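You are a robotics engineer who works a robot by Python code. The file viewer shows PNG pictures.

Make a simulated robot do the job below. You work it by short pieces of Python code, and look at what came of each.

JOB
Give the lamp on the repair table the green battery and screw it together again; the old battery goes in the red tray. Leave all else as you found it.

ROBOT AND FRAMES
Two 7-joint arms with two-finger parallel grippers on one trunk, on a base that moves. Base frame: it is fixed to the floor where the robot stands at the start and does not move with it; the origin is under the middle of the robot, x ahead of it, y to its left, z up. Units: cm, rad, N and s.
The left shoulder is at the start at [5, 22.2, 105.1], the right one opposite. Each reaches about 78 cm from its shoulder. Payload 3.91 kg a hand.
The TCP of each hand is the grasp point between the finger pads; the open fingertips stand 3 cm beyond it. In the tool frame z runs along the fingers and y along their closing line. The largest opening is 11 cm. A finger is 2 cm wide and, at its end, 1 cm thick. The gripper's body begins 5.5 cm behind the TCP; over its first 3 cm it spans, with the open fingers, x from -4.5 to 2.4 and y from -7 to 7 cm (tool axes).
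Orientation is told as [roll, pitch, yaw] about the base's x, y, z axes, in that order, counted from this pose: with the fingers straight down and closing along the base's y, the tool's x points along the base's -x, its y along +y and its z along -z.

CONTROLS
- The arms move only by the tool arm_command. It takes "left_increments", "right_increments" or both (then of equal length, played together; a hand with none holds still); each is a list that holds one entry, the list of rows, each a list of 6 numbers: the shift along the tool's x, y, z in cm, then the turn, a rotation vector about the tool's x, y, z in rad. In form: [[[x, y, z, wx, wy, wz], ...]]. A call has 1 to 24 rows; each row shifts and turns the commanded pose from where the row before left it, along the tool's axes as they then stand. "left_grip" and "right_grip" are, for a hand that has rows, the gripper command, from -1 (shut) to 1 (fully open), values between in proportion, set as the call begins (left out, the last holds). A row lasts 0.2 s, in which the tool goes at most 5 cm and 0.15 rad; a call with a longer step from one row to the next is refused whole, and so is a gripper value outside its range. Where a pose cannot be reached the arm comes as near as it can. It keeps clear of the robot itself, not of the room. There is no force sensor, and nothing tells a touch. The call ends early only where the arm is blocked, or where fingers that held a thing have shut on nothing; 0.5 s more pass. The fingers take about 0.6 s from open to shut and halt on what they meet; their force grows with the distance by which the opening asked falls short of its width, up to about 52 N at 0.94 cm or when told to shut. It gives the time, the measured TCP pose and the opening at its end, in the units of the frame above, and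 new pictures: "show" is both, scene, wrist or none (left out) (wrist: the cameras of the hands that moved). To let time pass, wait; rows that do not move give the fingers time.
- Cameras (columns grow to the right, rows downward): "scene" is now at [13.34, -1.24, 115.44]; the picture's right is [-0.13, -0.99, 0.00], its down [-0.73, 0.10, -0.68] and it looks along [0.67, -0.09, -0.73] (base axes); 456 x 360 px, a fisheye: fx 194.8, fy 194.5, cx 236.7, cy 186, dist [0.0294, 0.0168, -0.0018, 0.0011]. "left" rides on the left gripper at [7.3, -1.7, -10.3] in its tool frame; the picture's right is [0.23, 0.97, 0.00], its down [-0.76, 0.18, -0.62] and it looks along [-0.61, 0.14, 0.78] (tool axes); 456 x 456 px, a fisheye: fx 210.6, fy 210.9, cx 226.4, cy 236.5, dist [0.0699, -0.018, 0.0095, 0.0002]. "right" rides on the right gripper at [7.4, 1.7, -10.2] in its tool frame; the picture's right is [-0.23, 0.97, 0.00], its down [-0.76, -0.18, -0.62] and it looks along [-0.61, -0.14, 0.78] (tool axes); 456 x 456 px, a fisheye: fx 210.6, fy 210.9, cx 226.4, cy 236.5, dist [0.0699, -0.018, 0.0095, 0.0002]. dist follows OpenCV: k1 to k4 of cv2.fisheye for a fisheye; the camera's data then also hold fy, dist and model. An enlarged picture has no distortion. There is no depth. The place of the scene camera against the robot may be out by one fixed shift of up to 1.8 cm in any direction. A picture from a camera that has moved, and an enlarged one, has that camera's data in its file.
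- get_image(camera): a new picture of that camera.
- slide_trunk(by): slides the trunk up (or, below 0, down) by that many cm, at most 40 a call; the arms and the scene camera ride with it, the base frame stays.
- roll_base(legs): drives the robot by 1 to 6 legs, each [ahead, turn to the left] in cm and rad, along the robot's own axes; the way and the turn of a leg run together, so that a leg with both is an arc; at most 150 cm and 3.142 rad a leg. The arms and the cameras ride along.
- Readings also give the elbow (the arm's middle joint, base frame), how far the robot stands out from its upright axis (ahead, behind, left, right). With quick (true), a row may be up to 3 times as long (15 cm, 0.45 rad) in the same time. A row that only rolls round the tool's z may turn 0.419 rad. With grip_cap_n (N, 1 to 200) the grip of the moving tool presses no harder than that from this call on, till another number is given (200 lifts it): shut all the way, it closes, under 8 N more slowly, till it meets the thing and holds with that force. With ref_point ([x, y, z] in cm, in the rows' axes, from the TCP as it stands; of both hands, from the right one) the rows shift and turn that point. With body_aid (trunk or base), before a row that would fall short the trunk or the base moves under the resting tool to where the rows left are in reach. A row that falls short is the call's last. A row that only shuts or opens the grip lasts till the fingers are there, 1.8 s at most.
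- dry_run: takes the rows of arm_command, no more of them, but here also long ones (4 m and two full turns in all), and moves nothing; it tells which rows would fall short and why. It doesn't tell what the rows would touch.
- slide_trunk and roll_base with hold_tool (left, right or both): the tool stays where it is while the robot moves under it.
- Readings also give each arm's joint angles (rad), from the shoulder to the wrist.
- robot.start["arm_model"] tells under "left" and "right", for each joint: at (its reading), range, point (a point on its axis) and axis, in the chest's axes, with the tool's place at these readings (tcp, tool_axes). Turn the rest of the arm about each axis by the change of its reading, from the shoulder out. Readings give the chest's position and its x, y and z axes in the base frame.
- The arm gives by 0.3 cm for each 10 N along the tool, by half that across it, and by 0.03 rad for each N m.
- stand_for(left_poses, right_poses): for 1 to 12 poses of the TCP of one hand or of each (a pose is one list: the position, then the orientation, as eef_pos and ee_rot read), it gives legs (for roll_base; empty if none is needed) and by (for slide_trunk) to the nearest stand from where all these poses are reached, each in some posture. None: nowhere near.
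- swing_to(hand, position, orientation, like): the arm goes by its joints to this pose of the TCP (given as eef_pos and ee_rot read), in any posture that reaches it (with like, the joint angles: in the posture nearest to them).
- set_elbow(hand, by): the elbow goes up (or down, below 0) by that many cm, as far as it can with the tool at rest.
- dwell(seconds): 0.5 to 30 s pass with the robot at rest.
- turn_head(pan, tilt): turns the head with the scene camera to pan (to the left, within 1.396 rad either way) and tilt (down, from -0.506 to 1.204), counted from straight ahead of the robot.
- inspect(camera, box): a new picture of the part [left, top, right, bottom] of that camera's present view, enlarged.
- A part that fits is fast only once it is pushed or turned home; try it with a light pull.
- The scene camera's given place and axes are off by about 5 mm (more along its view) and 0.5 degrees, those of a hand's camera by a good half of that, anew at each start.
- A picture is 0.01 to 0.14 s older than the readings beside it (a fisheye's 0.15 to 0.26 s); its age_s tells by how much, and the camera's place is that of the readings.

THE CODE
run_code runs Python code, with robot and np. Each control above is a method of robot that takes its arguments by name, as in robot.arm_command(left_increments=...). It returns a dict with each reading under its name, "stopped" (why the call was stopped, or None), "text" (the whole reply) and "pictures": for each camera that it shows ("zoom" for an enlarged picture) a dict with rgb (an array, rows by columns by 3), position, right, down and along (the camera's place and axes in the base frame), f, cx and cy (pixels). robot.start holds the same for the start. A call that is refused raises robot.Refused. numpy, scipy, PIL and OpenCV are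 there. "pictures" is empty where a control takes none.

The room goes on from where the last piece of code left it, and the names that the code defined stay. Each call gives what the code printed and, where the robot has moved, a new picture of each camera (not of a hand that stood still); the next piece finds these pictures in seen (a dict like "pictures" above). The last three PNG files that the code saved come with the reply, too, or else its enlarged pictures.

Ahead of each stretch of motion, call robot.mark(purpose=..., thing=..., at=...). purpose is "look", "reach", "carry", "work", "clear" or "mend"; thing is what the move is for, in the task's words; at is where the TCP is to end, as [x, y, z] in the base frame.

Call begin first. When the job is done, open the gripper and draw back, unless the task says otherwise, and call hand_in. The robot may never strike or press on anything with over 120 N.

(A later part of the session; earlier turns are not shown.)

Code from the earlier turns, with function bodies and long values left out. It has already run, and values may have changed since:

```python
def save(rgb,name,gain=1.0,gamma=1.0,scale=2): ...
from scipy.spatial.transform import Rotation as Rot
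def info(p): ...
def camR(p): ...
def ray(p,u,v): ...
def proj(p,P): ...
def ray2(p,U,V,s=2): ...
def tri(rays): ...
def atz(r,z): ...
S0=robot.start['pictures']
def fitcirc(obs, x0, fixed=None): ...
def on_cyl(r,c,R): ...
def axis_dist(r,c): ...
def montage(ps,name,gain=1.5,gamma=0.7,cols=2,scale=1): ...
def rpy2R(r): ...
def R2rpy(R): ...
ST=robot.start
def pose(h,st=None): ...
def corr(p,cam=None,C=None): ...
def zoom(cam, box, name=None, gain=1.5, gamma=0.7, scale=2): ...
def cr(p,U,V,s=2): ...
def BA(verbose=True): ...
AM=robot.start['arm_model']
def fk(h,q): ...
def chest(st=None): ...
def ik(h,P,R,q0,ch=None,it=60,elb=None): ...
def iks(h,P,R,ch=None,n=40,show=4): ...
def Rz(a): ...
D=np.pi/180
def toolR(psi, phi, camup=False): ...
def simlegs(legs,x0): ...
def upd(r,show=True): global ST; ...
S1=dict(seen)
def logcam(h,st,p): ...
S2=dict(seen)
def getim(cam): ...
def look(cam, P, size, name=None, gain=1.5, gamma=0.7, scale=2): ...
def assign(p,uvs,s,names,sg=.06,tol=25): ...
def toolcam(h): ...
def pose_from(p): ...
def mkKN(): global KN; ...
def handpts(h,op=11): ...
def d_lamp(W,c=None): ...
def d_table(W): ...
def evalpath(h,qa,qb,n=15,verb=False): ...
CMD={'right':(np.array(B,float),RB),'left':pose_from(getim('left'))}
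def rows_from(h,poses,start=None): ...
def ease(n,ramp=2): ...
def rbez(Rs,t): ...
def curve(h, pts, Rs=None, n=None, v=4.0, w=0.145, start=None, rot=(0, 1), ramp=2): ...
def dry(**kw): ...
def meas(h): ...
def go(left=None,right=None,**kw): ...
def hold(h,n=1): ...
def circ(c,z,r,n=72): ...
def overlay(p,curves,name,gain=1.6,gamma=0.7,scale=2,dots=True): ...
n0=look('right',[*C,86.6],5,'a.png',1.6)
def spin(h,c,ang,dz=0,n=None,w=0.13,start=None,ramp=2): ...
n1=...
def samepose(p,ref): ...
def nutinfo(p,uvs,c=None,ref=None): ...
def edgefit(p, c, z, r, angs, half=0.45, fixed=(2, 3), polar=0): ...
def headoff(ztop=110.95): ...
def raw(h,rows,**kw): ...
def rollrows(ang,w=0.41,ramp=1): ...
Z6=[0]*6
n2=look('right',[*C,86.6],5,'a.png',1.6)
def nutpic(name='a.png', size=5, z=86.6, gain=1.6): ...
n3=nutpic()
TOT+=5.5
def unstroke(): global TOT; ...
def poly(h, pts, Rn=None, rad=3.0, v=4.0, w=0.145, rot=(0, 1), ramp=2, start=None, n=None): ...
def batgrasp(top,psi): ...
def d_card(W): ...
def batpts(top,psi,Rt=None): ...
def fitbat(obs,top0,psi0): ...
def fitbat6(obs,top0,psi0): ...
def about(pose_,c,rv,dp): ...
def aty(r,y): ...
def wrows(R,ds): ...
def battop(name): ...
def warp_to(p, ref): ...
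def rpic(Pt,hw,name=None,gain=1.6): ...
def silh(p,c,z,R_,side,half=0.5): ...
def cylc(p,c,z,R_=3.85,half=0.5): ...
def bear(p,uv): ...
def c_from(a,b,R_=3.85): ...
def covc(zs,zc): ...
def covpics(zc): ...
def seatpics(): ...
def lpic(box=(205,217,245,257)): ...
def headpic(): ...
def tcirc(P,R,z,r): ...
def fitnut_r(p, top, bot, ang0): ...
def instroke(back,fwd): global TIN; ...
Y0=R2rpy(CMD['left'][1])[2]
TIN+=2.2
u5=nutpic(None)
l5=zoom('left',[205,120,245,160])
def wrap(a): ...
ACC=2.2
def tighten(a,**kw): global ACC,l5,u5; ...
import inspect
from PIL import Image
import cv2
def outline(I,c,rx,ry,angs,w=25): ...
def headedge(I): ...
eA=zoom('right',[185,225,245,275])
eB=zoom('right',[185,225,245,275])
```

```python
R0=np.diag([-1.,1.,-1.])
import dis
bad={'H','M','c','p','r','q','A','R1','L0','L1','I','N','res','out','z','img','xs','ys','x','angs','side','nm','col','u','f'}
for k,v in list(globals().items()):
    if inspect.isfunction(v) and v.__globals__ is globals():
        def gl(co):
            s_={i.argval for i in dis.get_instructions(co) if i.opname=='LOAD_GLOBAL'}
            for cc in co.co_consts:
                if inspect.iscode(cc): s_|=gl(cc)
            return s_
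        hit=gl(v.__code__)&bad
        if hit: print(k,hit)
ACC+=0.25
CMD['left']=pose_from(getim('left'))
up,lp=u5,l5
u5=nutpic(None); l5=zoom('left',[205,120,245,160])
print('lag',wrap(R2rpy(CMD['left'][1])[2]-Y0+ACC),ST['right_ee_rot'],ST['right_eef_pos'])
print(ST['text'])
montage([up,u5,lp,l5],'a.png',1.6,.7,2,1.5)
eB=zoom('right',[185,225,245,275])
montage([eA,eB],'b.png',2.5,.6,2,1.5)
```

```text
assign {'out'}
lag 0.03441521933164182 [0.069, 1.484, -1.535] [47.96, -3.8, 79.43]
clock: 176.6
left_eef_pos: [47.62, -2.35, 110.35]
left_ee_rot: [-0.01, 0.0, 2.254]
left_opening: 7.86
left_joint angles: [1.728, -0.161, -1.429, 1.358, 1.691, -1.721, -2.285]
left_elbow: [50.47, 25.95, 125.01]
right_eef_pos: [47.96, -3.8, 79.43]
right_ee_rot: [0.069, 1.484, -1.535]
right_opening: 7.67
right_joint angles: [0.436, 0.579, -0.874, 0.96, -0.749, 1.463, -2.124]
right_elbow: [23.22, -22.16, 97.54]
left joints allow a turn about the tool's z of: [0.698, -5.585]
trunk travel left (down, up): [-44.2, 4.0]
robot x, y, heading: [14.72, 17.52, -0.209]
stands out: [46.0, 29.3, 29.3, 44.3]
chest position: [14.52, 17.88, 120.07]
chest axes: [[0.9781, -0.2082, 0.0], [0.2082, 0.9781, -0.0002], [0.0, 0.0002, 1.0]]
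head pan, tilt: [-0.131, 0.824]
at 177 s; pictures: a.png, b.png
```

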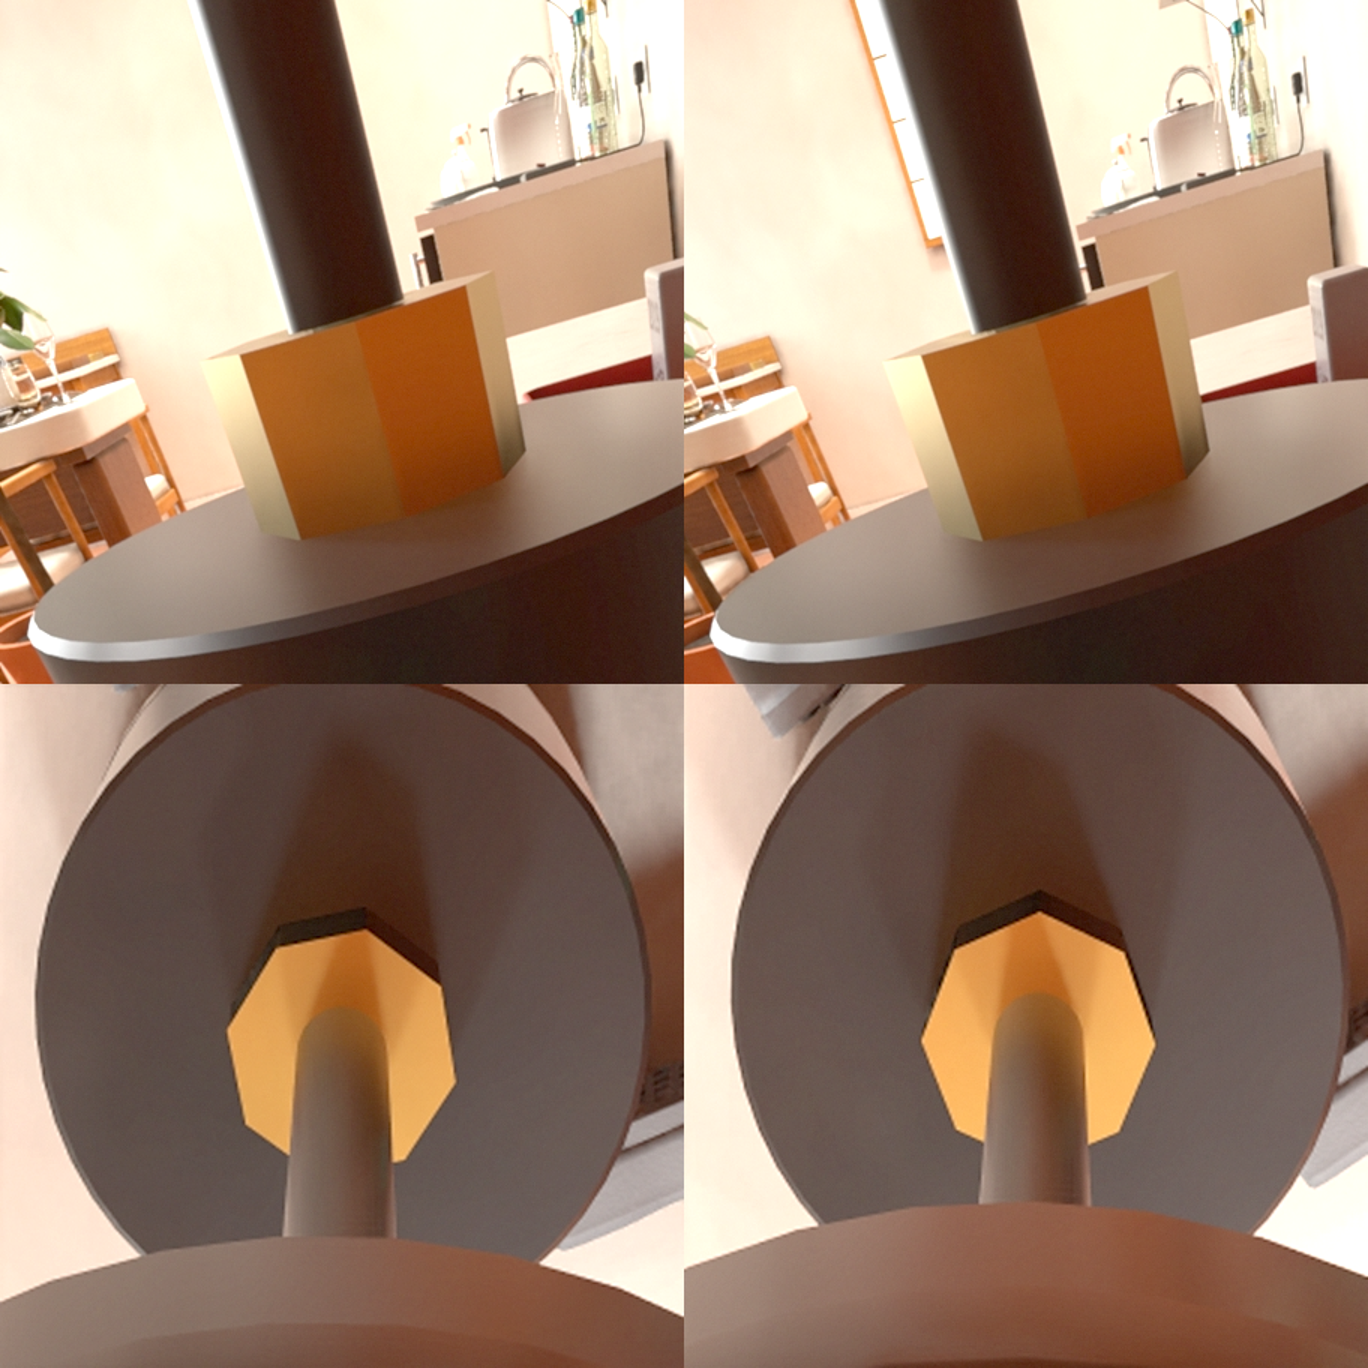

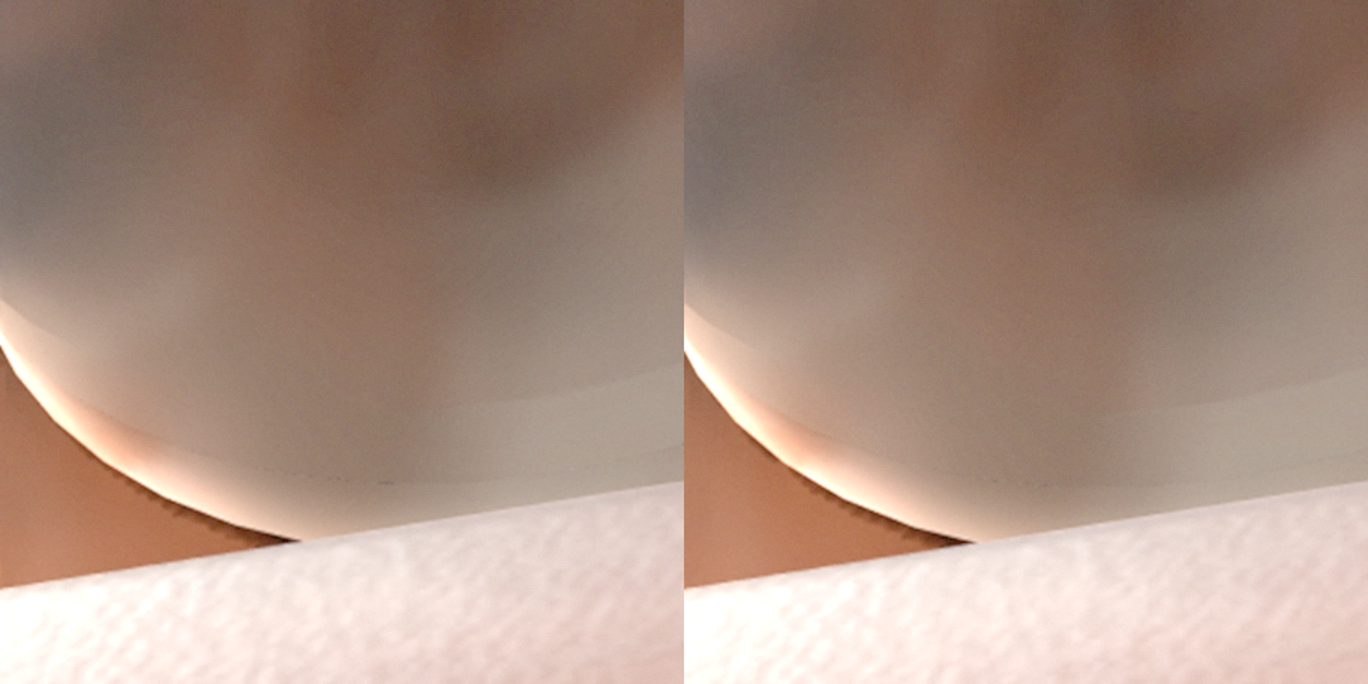

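```python
robot.mark(purpose='work',thing='lamp stem (light pull to check)',at=[47.6,-2.3,110.75])
r=raw('left',[[0,0,-0.4,0,0,-0.03],Z6,Z6])
print(r['right_eef_pos'],r['right_ee_rot'])
u6=nutpic(None); hs=look('scene',[47.6,-2.3,107],14)
montage([u5,u6],'a.png',1.6,.7,2,1.5); save(hs['rgb'],'b.png',2.2,.6,2)
```

```text
t 177.2 stopped None chest [14.55, 17.84, 120.06]
left P [ 47.654  -2.274 110.34 ] [47.55, -2.35, 110.4] toolz [ 0.009  0.005 -1.   ] yaw 129.7 open 7.86 
   q [1.73, -0.159, -1.429, 1.361, 1.691, -1.723, -2.269] elbow [50.47, 25.95, 125.01]
["left joints allow a turn about the tool's z of: [0.698, -5.585]"]
[47.96, -3.78, 79.47] [0.089, 1.485, -1.505]
at 177 s; pictures: scene, a.png, b.png
```

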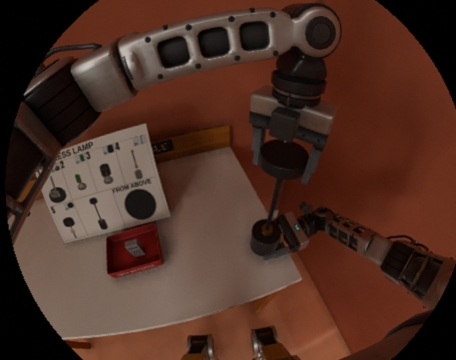

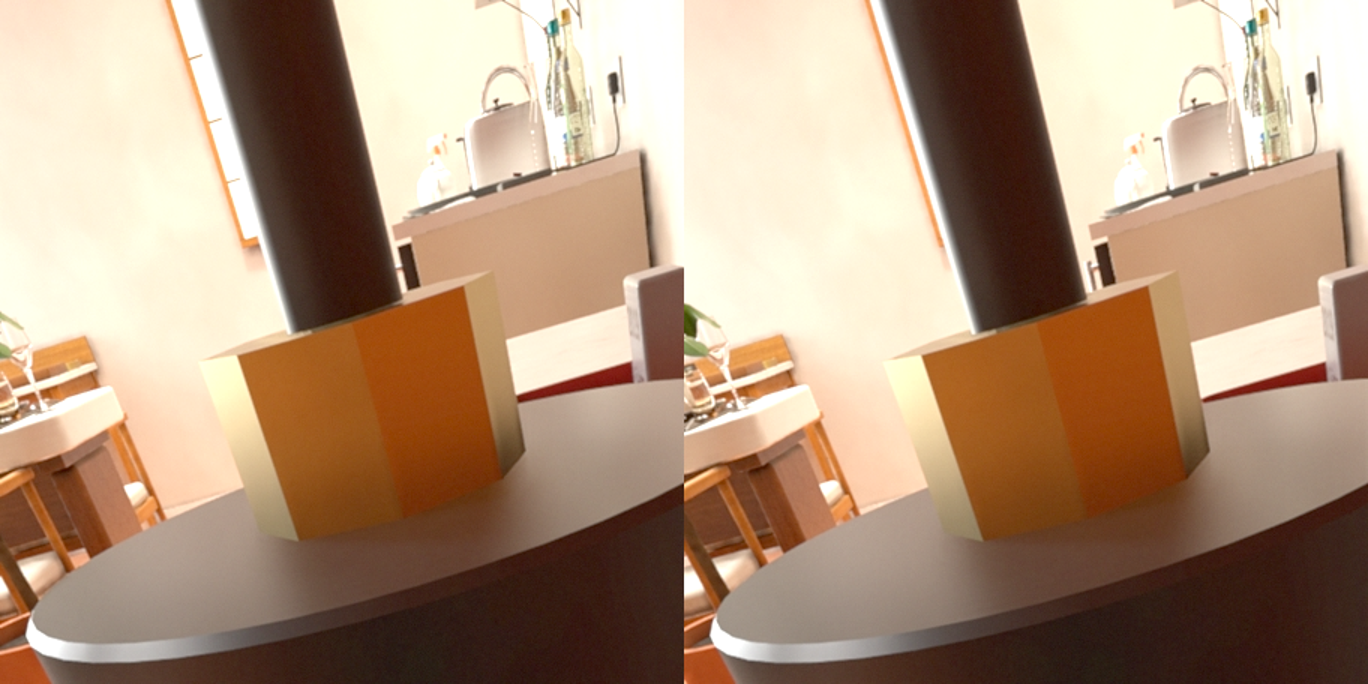

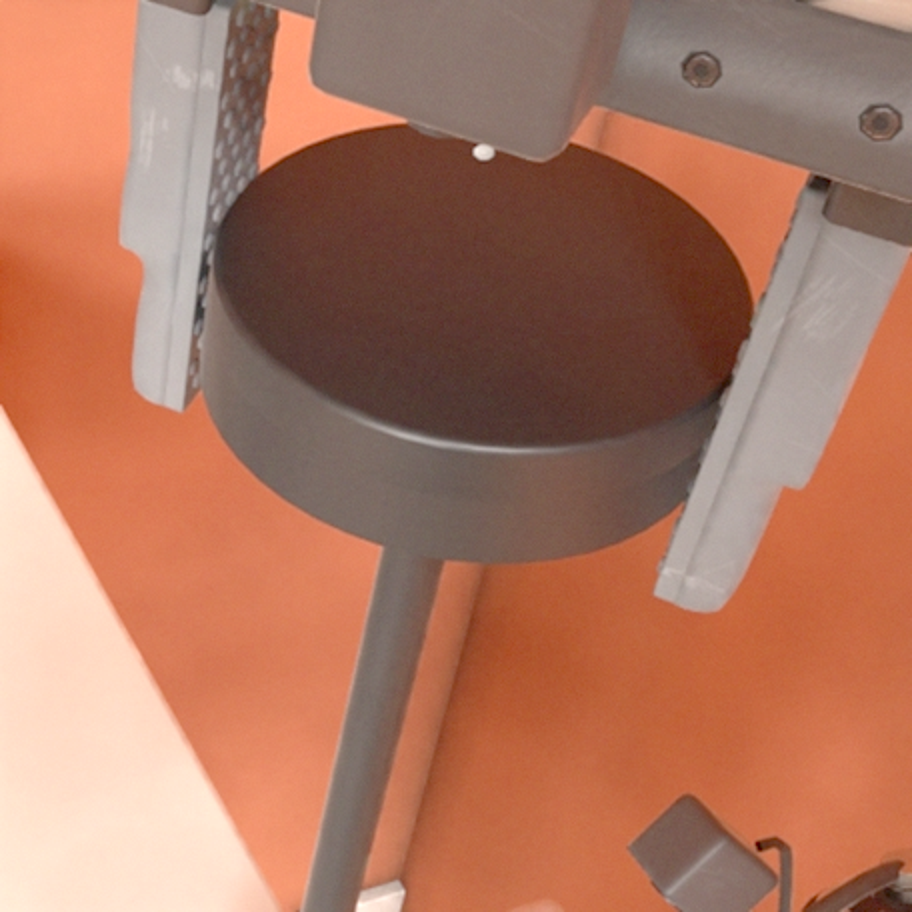

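```python
CMD['left']=meas('left'); PL,RL=CMD['left']; print(PL, CMD['right'])
pl=hold('left',3)+poly('left',[[PL[0],PL[1],118.5],[44,14,118.5]],RL,rad=3)
for P_,R_ in pl: print(P_)
dry(left=pl)
```

```text
[ 47.654  -2.274 110.34 ] (array([47.82, -3.86, 79.4 ]), array([[-0.   ,  1.   ,  0.   ],
       [ 0.087, -0.   ,  0.996],
       [ 0.996,  0.   , -0.087]]))
[ 47.654  -2.274 110.34 ]
[ 47.654  -2.274 110.34 ]
[ 47.654  -2.274 110.34 ]
[ 47.654  -2.274 111.657]
[ 47.654  -2.274 114.291]
[ 47.438  -1.314 117.951]
[ 46.597   2.434 118.5  ]
[ 45.731   6.289 118.5  ]
[ 44.866  10.145 118.5  ]
[ 44.289  12.715 118.5  ]
[ 44.   14.  118.5]
every row is in reach
at 177 s; pictures: scene
```

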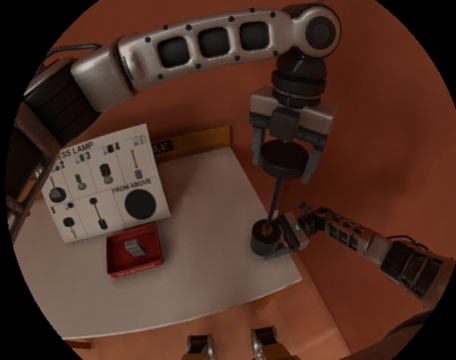

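```python
robot.mark(purpose='clear',thing='lamp head',at=[44,14,118.5])
r=go(left=pl,left_grip=1)
print(r['right_eef_pos'],r['right_ee_rot'])
print(meas('right'))
PR_,RR_=CMD['right']
pr=hold('right',3)+curve('right',[PR_+[0,-7,0.7],PR_+[0,-11,1.5],PR_+[-1,-13,5]],RR_,v=3.0)
for P_,R_ in pr: print(P_)
dry(right=pr)
nutpic('a.png')
```

```text
t 180.1 stopped None chest [14.47, 17.75, 119.94]
left P [ 44.259  14.346 119.089] err [0.259 0.346 0.589] roterr [-0.002  0.004 -0.017] open 10.96 
   q [1.957, 0.351, -1.318, 1.936, 2.056, -1.785, -2.142] elbow [51.15, 41.27, 131.24]
["left joints allow a turn about the tool's z of: [0.873, -5.76]"]
[47.8, -3.69, 79.38] [0.058, 1.485, -1.515]
(array([47.866, -3.79 , 79.396]), array([[-0.005,  1.   ,  0.002],
       [ 0.086, -0.002,  0.996],
       [ 0.996,  0.005, -0.086]]))
[47.82 -3.86 79.4 ]
[47.82 -3.86 79.4 ]
[47.82 -3.86 79.4 ]
[47.82  -4.826 79.499]
[47.817 -6.755 79.723]
[47.788 -9.631 80.176]
[ 47.682 -12.442  80.922]
[ 47.393 -14.998  82.262]
[ 47.041 -16.341  83.611]
[ 46.82 -16.86  84.4 ]
every row is in reach
at 180 s; pictures: scene, left, a.png
```

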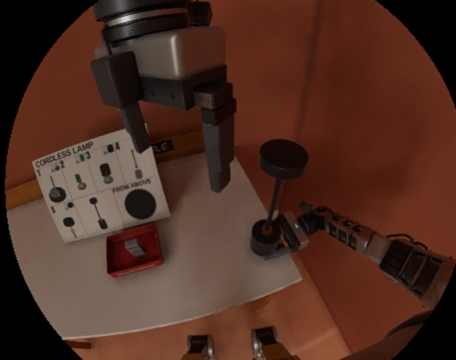

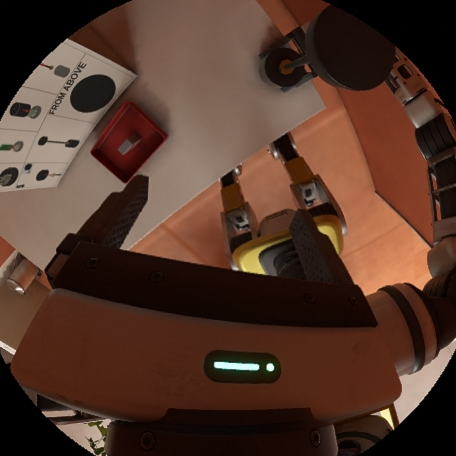

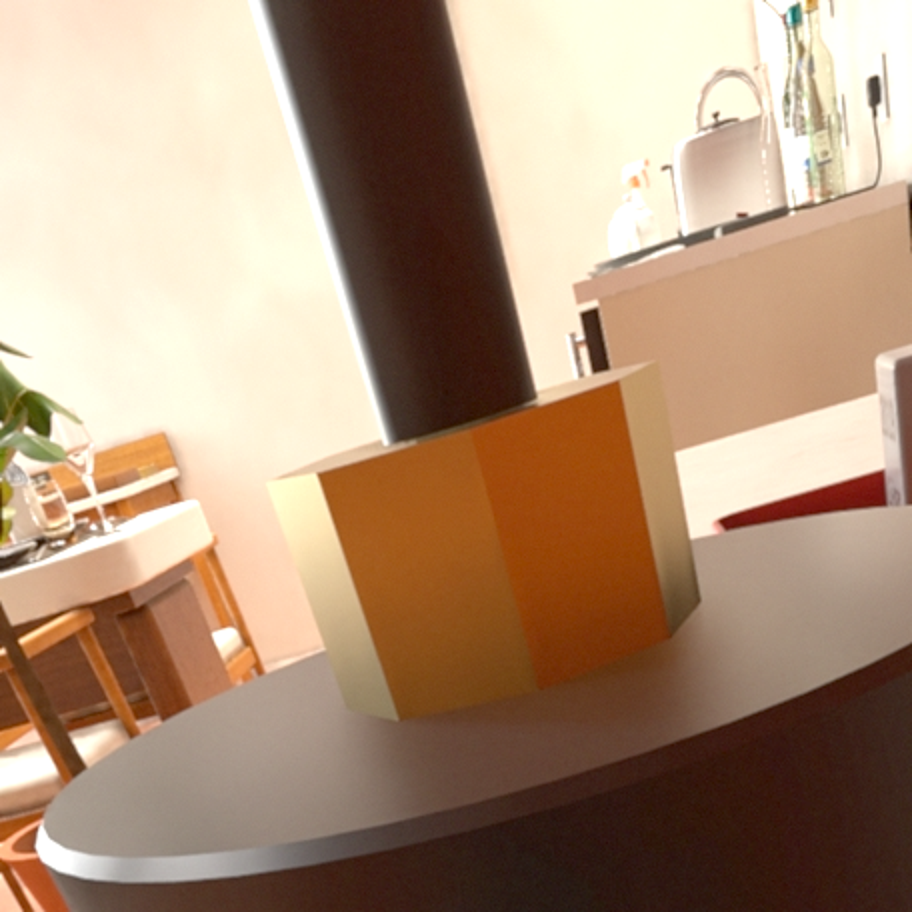

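```python
cp_,cR_=chest(); q_=np.array(ST['right_joint angles'])
print(cp_+(cR_@fk('right',q_)[2].T).T); print(AM['right']['range'])
def trace(path):
    qq=q_.copy()
    for P_,R_ in path:
        qq,e_,el_,mg_=ik('right',P_,R_,qq)
        pts_=cp_+(cR_@fk('right',qq)[2].T).T
        print(P_,'e',round(e_,4),'elbow',el_,'wrist',pts_[5],'margin',mg_.min().round(2))
pr=hold('right',3)+curve('right',[PR_+[0,-5,0.5],PR_+[0,-8,1.0],PR_+[-0.5,-10,3.5]],RR_,v=3.0)
trace(pr)
Rend=Rot.from_euler('x',-25*D).as_matrix()@RR_
print(Rend[:,2])
pr2=hold('right',3)+curve('right',[PR_+[0,-6,0.6],PR_+[0,-10,1.2],PR_+[-1,-12,5]],Rend,v=3.0,rot=(0.35,1))
trace(pr2); dry(right=pr2)
```

```text
[[ 16.074   1.274 119.938]
 [ 14.732  -5.025 119.937]
 [ 16.965 -10.429 113.185]
 [ 23.918 -22.085  97.25 ]
 [ 31.14  -23.334  91.313]
 [ 47.806 -22.697  81.05 ]
 [ 47.826 -17.217  80.575]]
[[-1.15192, 2.96706], [-0.40143, 2.56563], [-2.56563, 2.56563], [0.03491, 2.51327], [-2.86234, 2.86234], [-2.00713, 2.00713], [-3.00197, 3.00197]]
[47.82 -3.86 79.4 ] e 0.0 elbow [ 23.957 -22.108  97.283] wrist [ 47.826 -22.79   81.059] margin 0.51
[47.82 -3.86 79.4 ] e 0.0 elbow [ 23.957 -22.108  97.283] wrist [ 47.826 -22.79   81.059] margin 0.51
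[47.82 -3.86 79.4 ] e 0.0 elbow [ 23.957 -22.108  97.283] wrist [ 47.826 -22.79   81.059] margin 0.51
[47.82  -4.766 79.493] e 0.0 elbow [ 24.057 -22.309  97.477] wrist [ 47.826 -23.696  81.152] margin 0.49
[47.816 -6.574 79.709] e 0.0 elbow [ 24.305 -22.678  97.872] wrist [ 47.822 -25.504  81.367] margin 0.44
[47.781 -9.259 80.199] e 0.0001 elbow [ 24.73  -23.214  98.505] wrist [ 47.786 -28.189  81.859] margin 0.37
[ 47.645 -11.804  81.159] e 0.0001 elbow [ 24.897 -23.966  99.248] wrist [ 47.65  -30.734  82.818] margin 0.3
[ 47.451 -13.255  82.233] e 0.0 elbow [ 24.563 -24.757  99.834] wrist [ 47.456 -32.186  83.892] margin 0.28
[ 47.32 -13.86  82.9 ] e 0.0 elbow [ 24.237 -25.235 100.154] wrist [ 47.326 -32.791  84.558] margin 0.27
[ 0.     0.866 -0.5  ]
[47.82 -3.86 79.4 ] e 0.0 elbow [ 23.957 -22.108  97.283] wrist [ 47.826 -22.79   81.059] margin 0.51
[47.82 -3.86 79.4 ] e 0.0 elbow [ 23.957 -22.108  97.283] wrist [ 47.826 -22.79   81.059] margin 0.51
[47.82 -3.86 79.4 ] e 0.0 elbow [ 23.957 -22.108  97.283] wrist [ 47.826 -22.79   81.059] margin 0.51
[47.82  -4.767 79.493] e 0.0 elbow [ 24.057 -22.309  97.478] wrist [ 47.826 -23.697  81.151] margin 0.49
[47.816 -6.58  79.7  ] e 0.0 elbow [ 24.311 -22.673  97.871] wrist [ 47.822 -25.51   81.359] margin 0.44
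[47.781 -9.28  80.136] e 0.0 elbow [ 24.381 -23.652  98.722] wrist [ 47.786 -28.144  82.43 ] margin 0.4
[ 47.657 -11.899  80.904] e 0.0 elbow [ 23.24  -25.979 100.478] wrist [ 47.663 -30.287  85.7  ] margin 0.47
[ 47.352 -14.219  82.296] e 0.0 elbow [ 21.871 -28.226 102.591] wrist [ 47.357 -31.799  89.509] margin 0.54
[ 47.019 -15.403  83.637] e 0.0001 elbow [ 20.819 -29.643 104.22 ] wrist [ 47.023 -32.267  92.393] margin 0.59
[ 46.82 -15.86  84.4 ] e 0.0 elbow [ 20.285 -30.294 105.079] wrist [ 46.825 -32.316  93.901] margin 0.61
every row is in reach
at 180 s; pictures: scene
```

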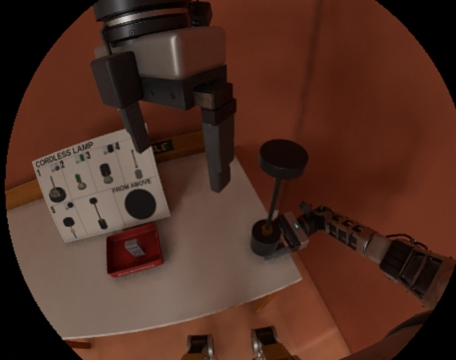

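```python
pr=hold('right',3)+curve('right',[PR_+[0,-6,0.6],PR_+[0,-9.5,1.2],PR_+[-2,-12.5,4.5]],RR_,v=3.0)
trace(pr[-2:]); d_=dry(right=pr)
if 'every row is in reach' in d_['text']:
    robot.mark(purpose='clear',thing='lamp foot',at=[float(v) for v in pr[-1][0]])
    r=go(right=pr,right_grip=1)
    print(r['stands out'])
    f1=look('scene',[47.7,-2.3,96],36); f2=look('right',[47.7,-2.3,83.5],15); f3=look('scene',[56,33,80],24); f4=look('left',[47.7,-2.3,98],34)
    montage([f1,f2,f3,f4],'a.png',1.8,.65,2,1.5)
```

```text
[ 46.186 -15.766  83.288] e 0.0 elbow [ 23.567 -25.965 100.608] wrist [ 46.192 -34.697  84.946] margin 0.23
[ 45.82 -16.36  83.9 ] e 0.0 elbow [ 23.041 -26.479 100.942] wrist [ 45.826 -35.291  85.558] margin 0.23
every row is in reach
t 182.7 stopped None chest [14.46, 17.76, 119.94]
right P [ 45.613 -16.338  83.727] err [-0.207  0.022 -0.173] roterr [-0.001 -0.006 -0.004] open 10.99 
   q [0.511, 0.756, -0.824, 0.831, -0.703, 1.77, -2.143] elbow [22.73, -26.4, 101.15]
["right joints allow a turn about the tool's z of: [5.411, -0.873]"]
[46.7, 29.3, 36.5, 49.7]
at 183 s; pictures: scene, right, a.png
```

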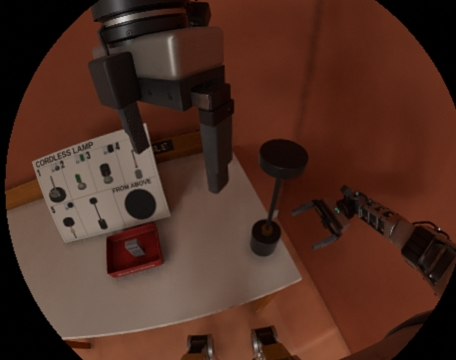

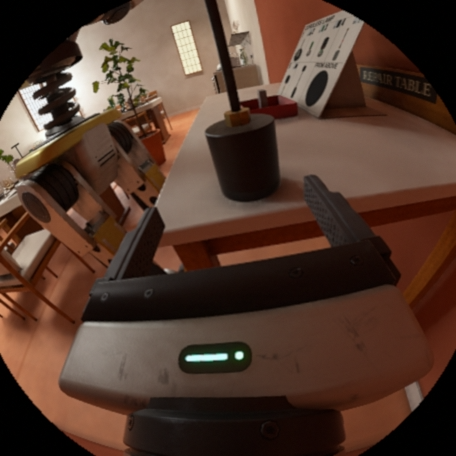

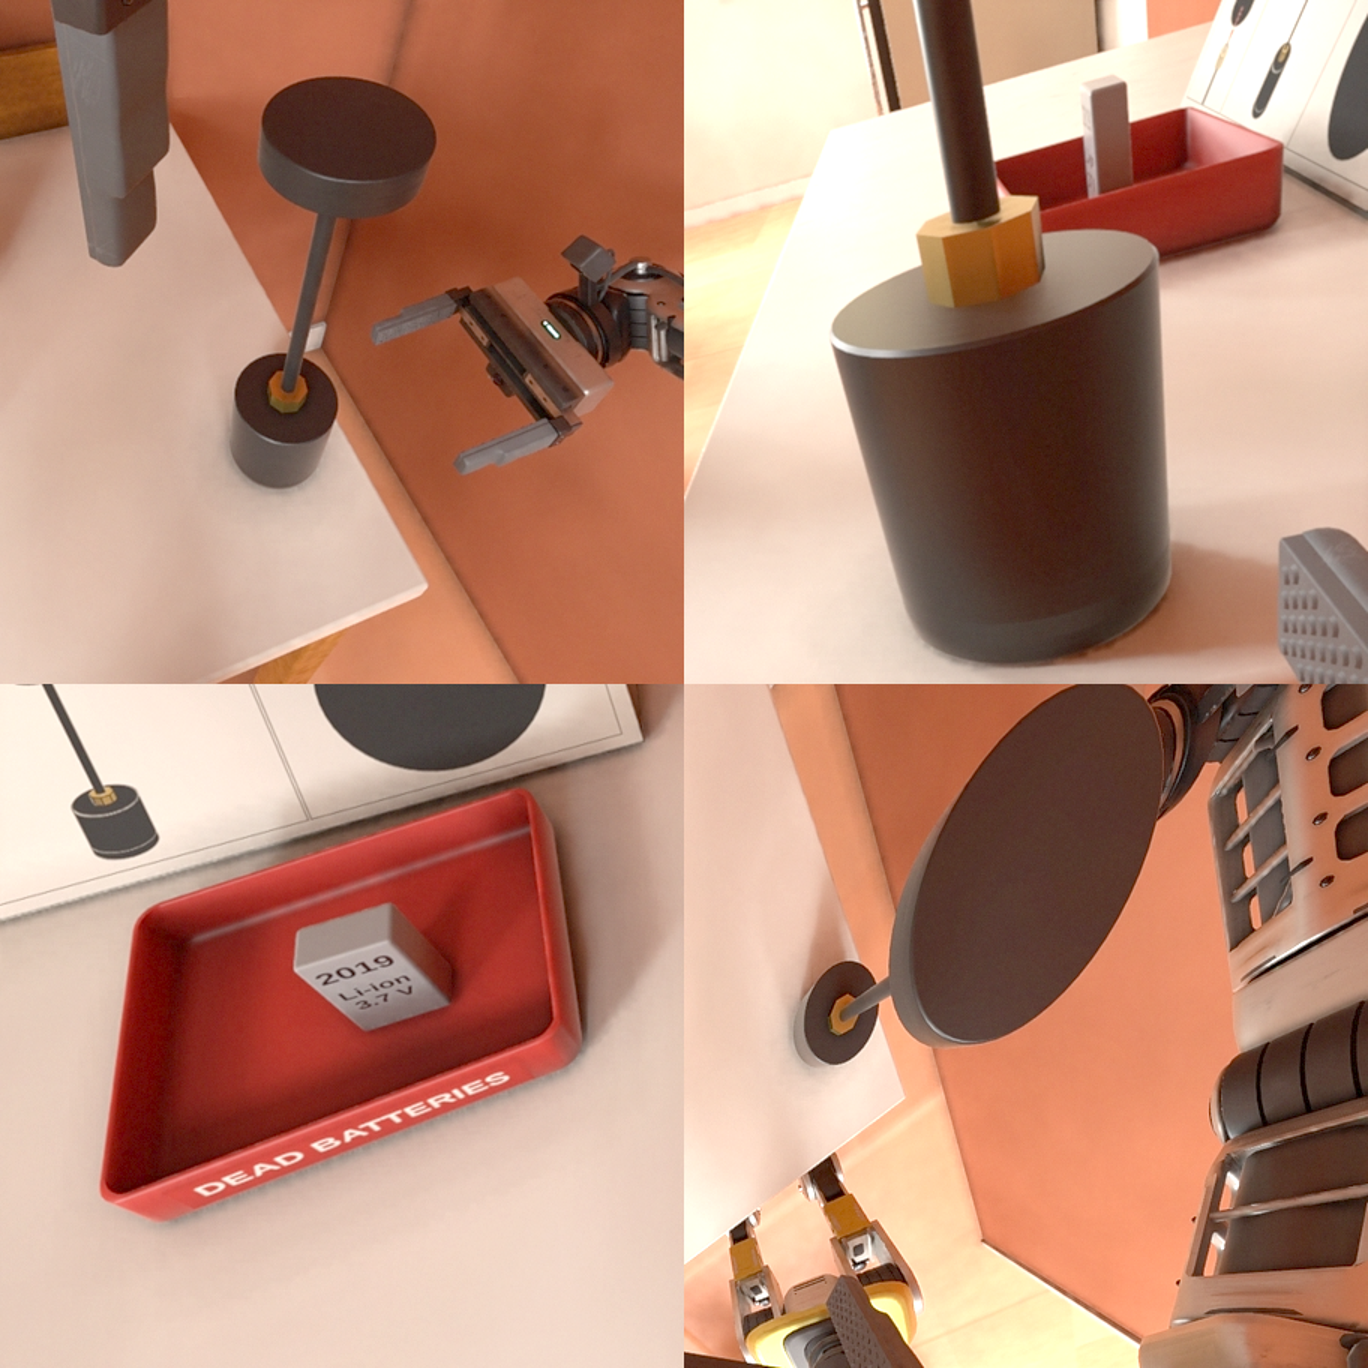

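```python
now_=getim('scene')
cn=corr(now_)
# tray rim and card corners now, projected into earlier pictures
def hit(uv,z):
    o_,d_=cr(now_,*uv); return o_+d_*(z-o_[2])/d_[2]
pts_=[hit(uv,80.9) for uv in ((107,274),(163,261),(156,223),(108,236))]+[hit(uv,78) for uv in ((64,242),(171,216))]+[np.array([47.7,-2.3,111.1]),np.array([47.7,-2.3,86.6])]
ims=[]
for S_ in (S0,S1,S2,{'scene':now_}):
    pp=dict(S_['scene']); pp.setdefault('cam','scene')
    im_=cv2.resize(np.clip(255*(pp['rgb']/255.*1.6)**.7,0,255).astype(np.uint8),None,fx=1.5,fy=1.5,interpolation=cv2.INTER_CUBIC)
    for P_ in pts_:
        uv=proj(corr(pp),P_)[0]*1.5; cv2.circle(im_,(int(uv[0]),int(uv[1])),3,(0,255,255),-1)
    ims.append(im_)
Image.fromarray(np.concatenate([np.concatenate(ims[:2],1),np.concatenate(ims[2:],1)],0)).save('a.png')
```

```text
at 183 s; pictures: a.png
```

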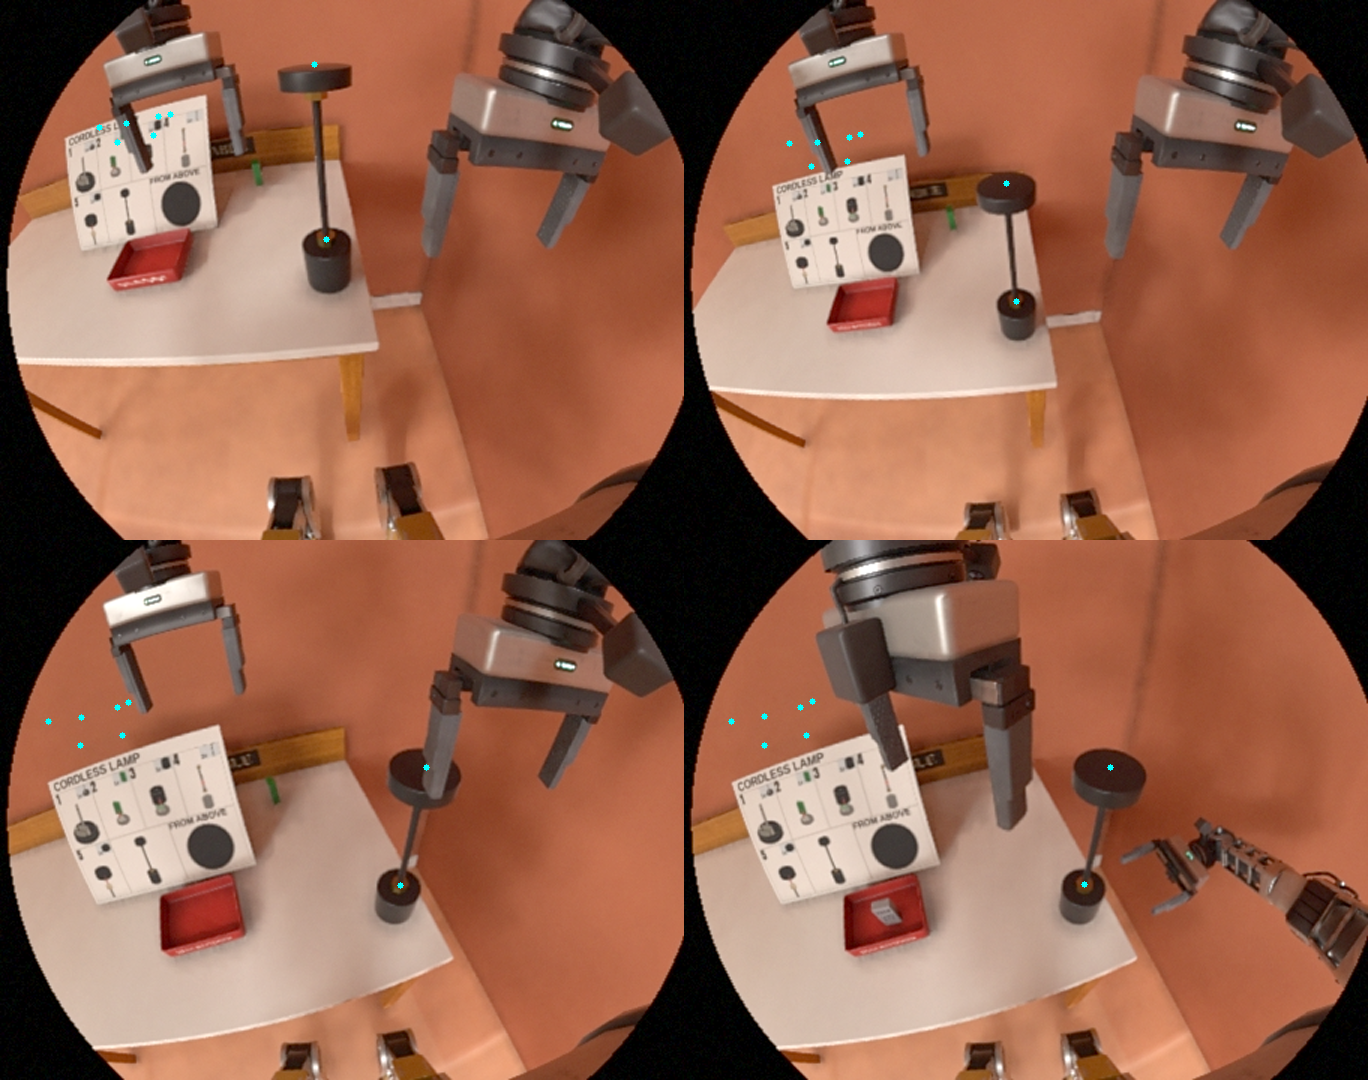

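Request:
hand_in()

```text
Handed in.
```

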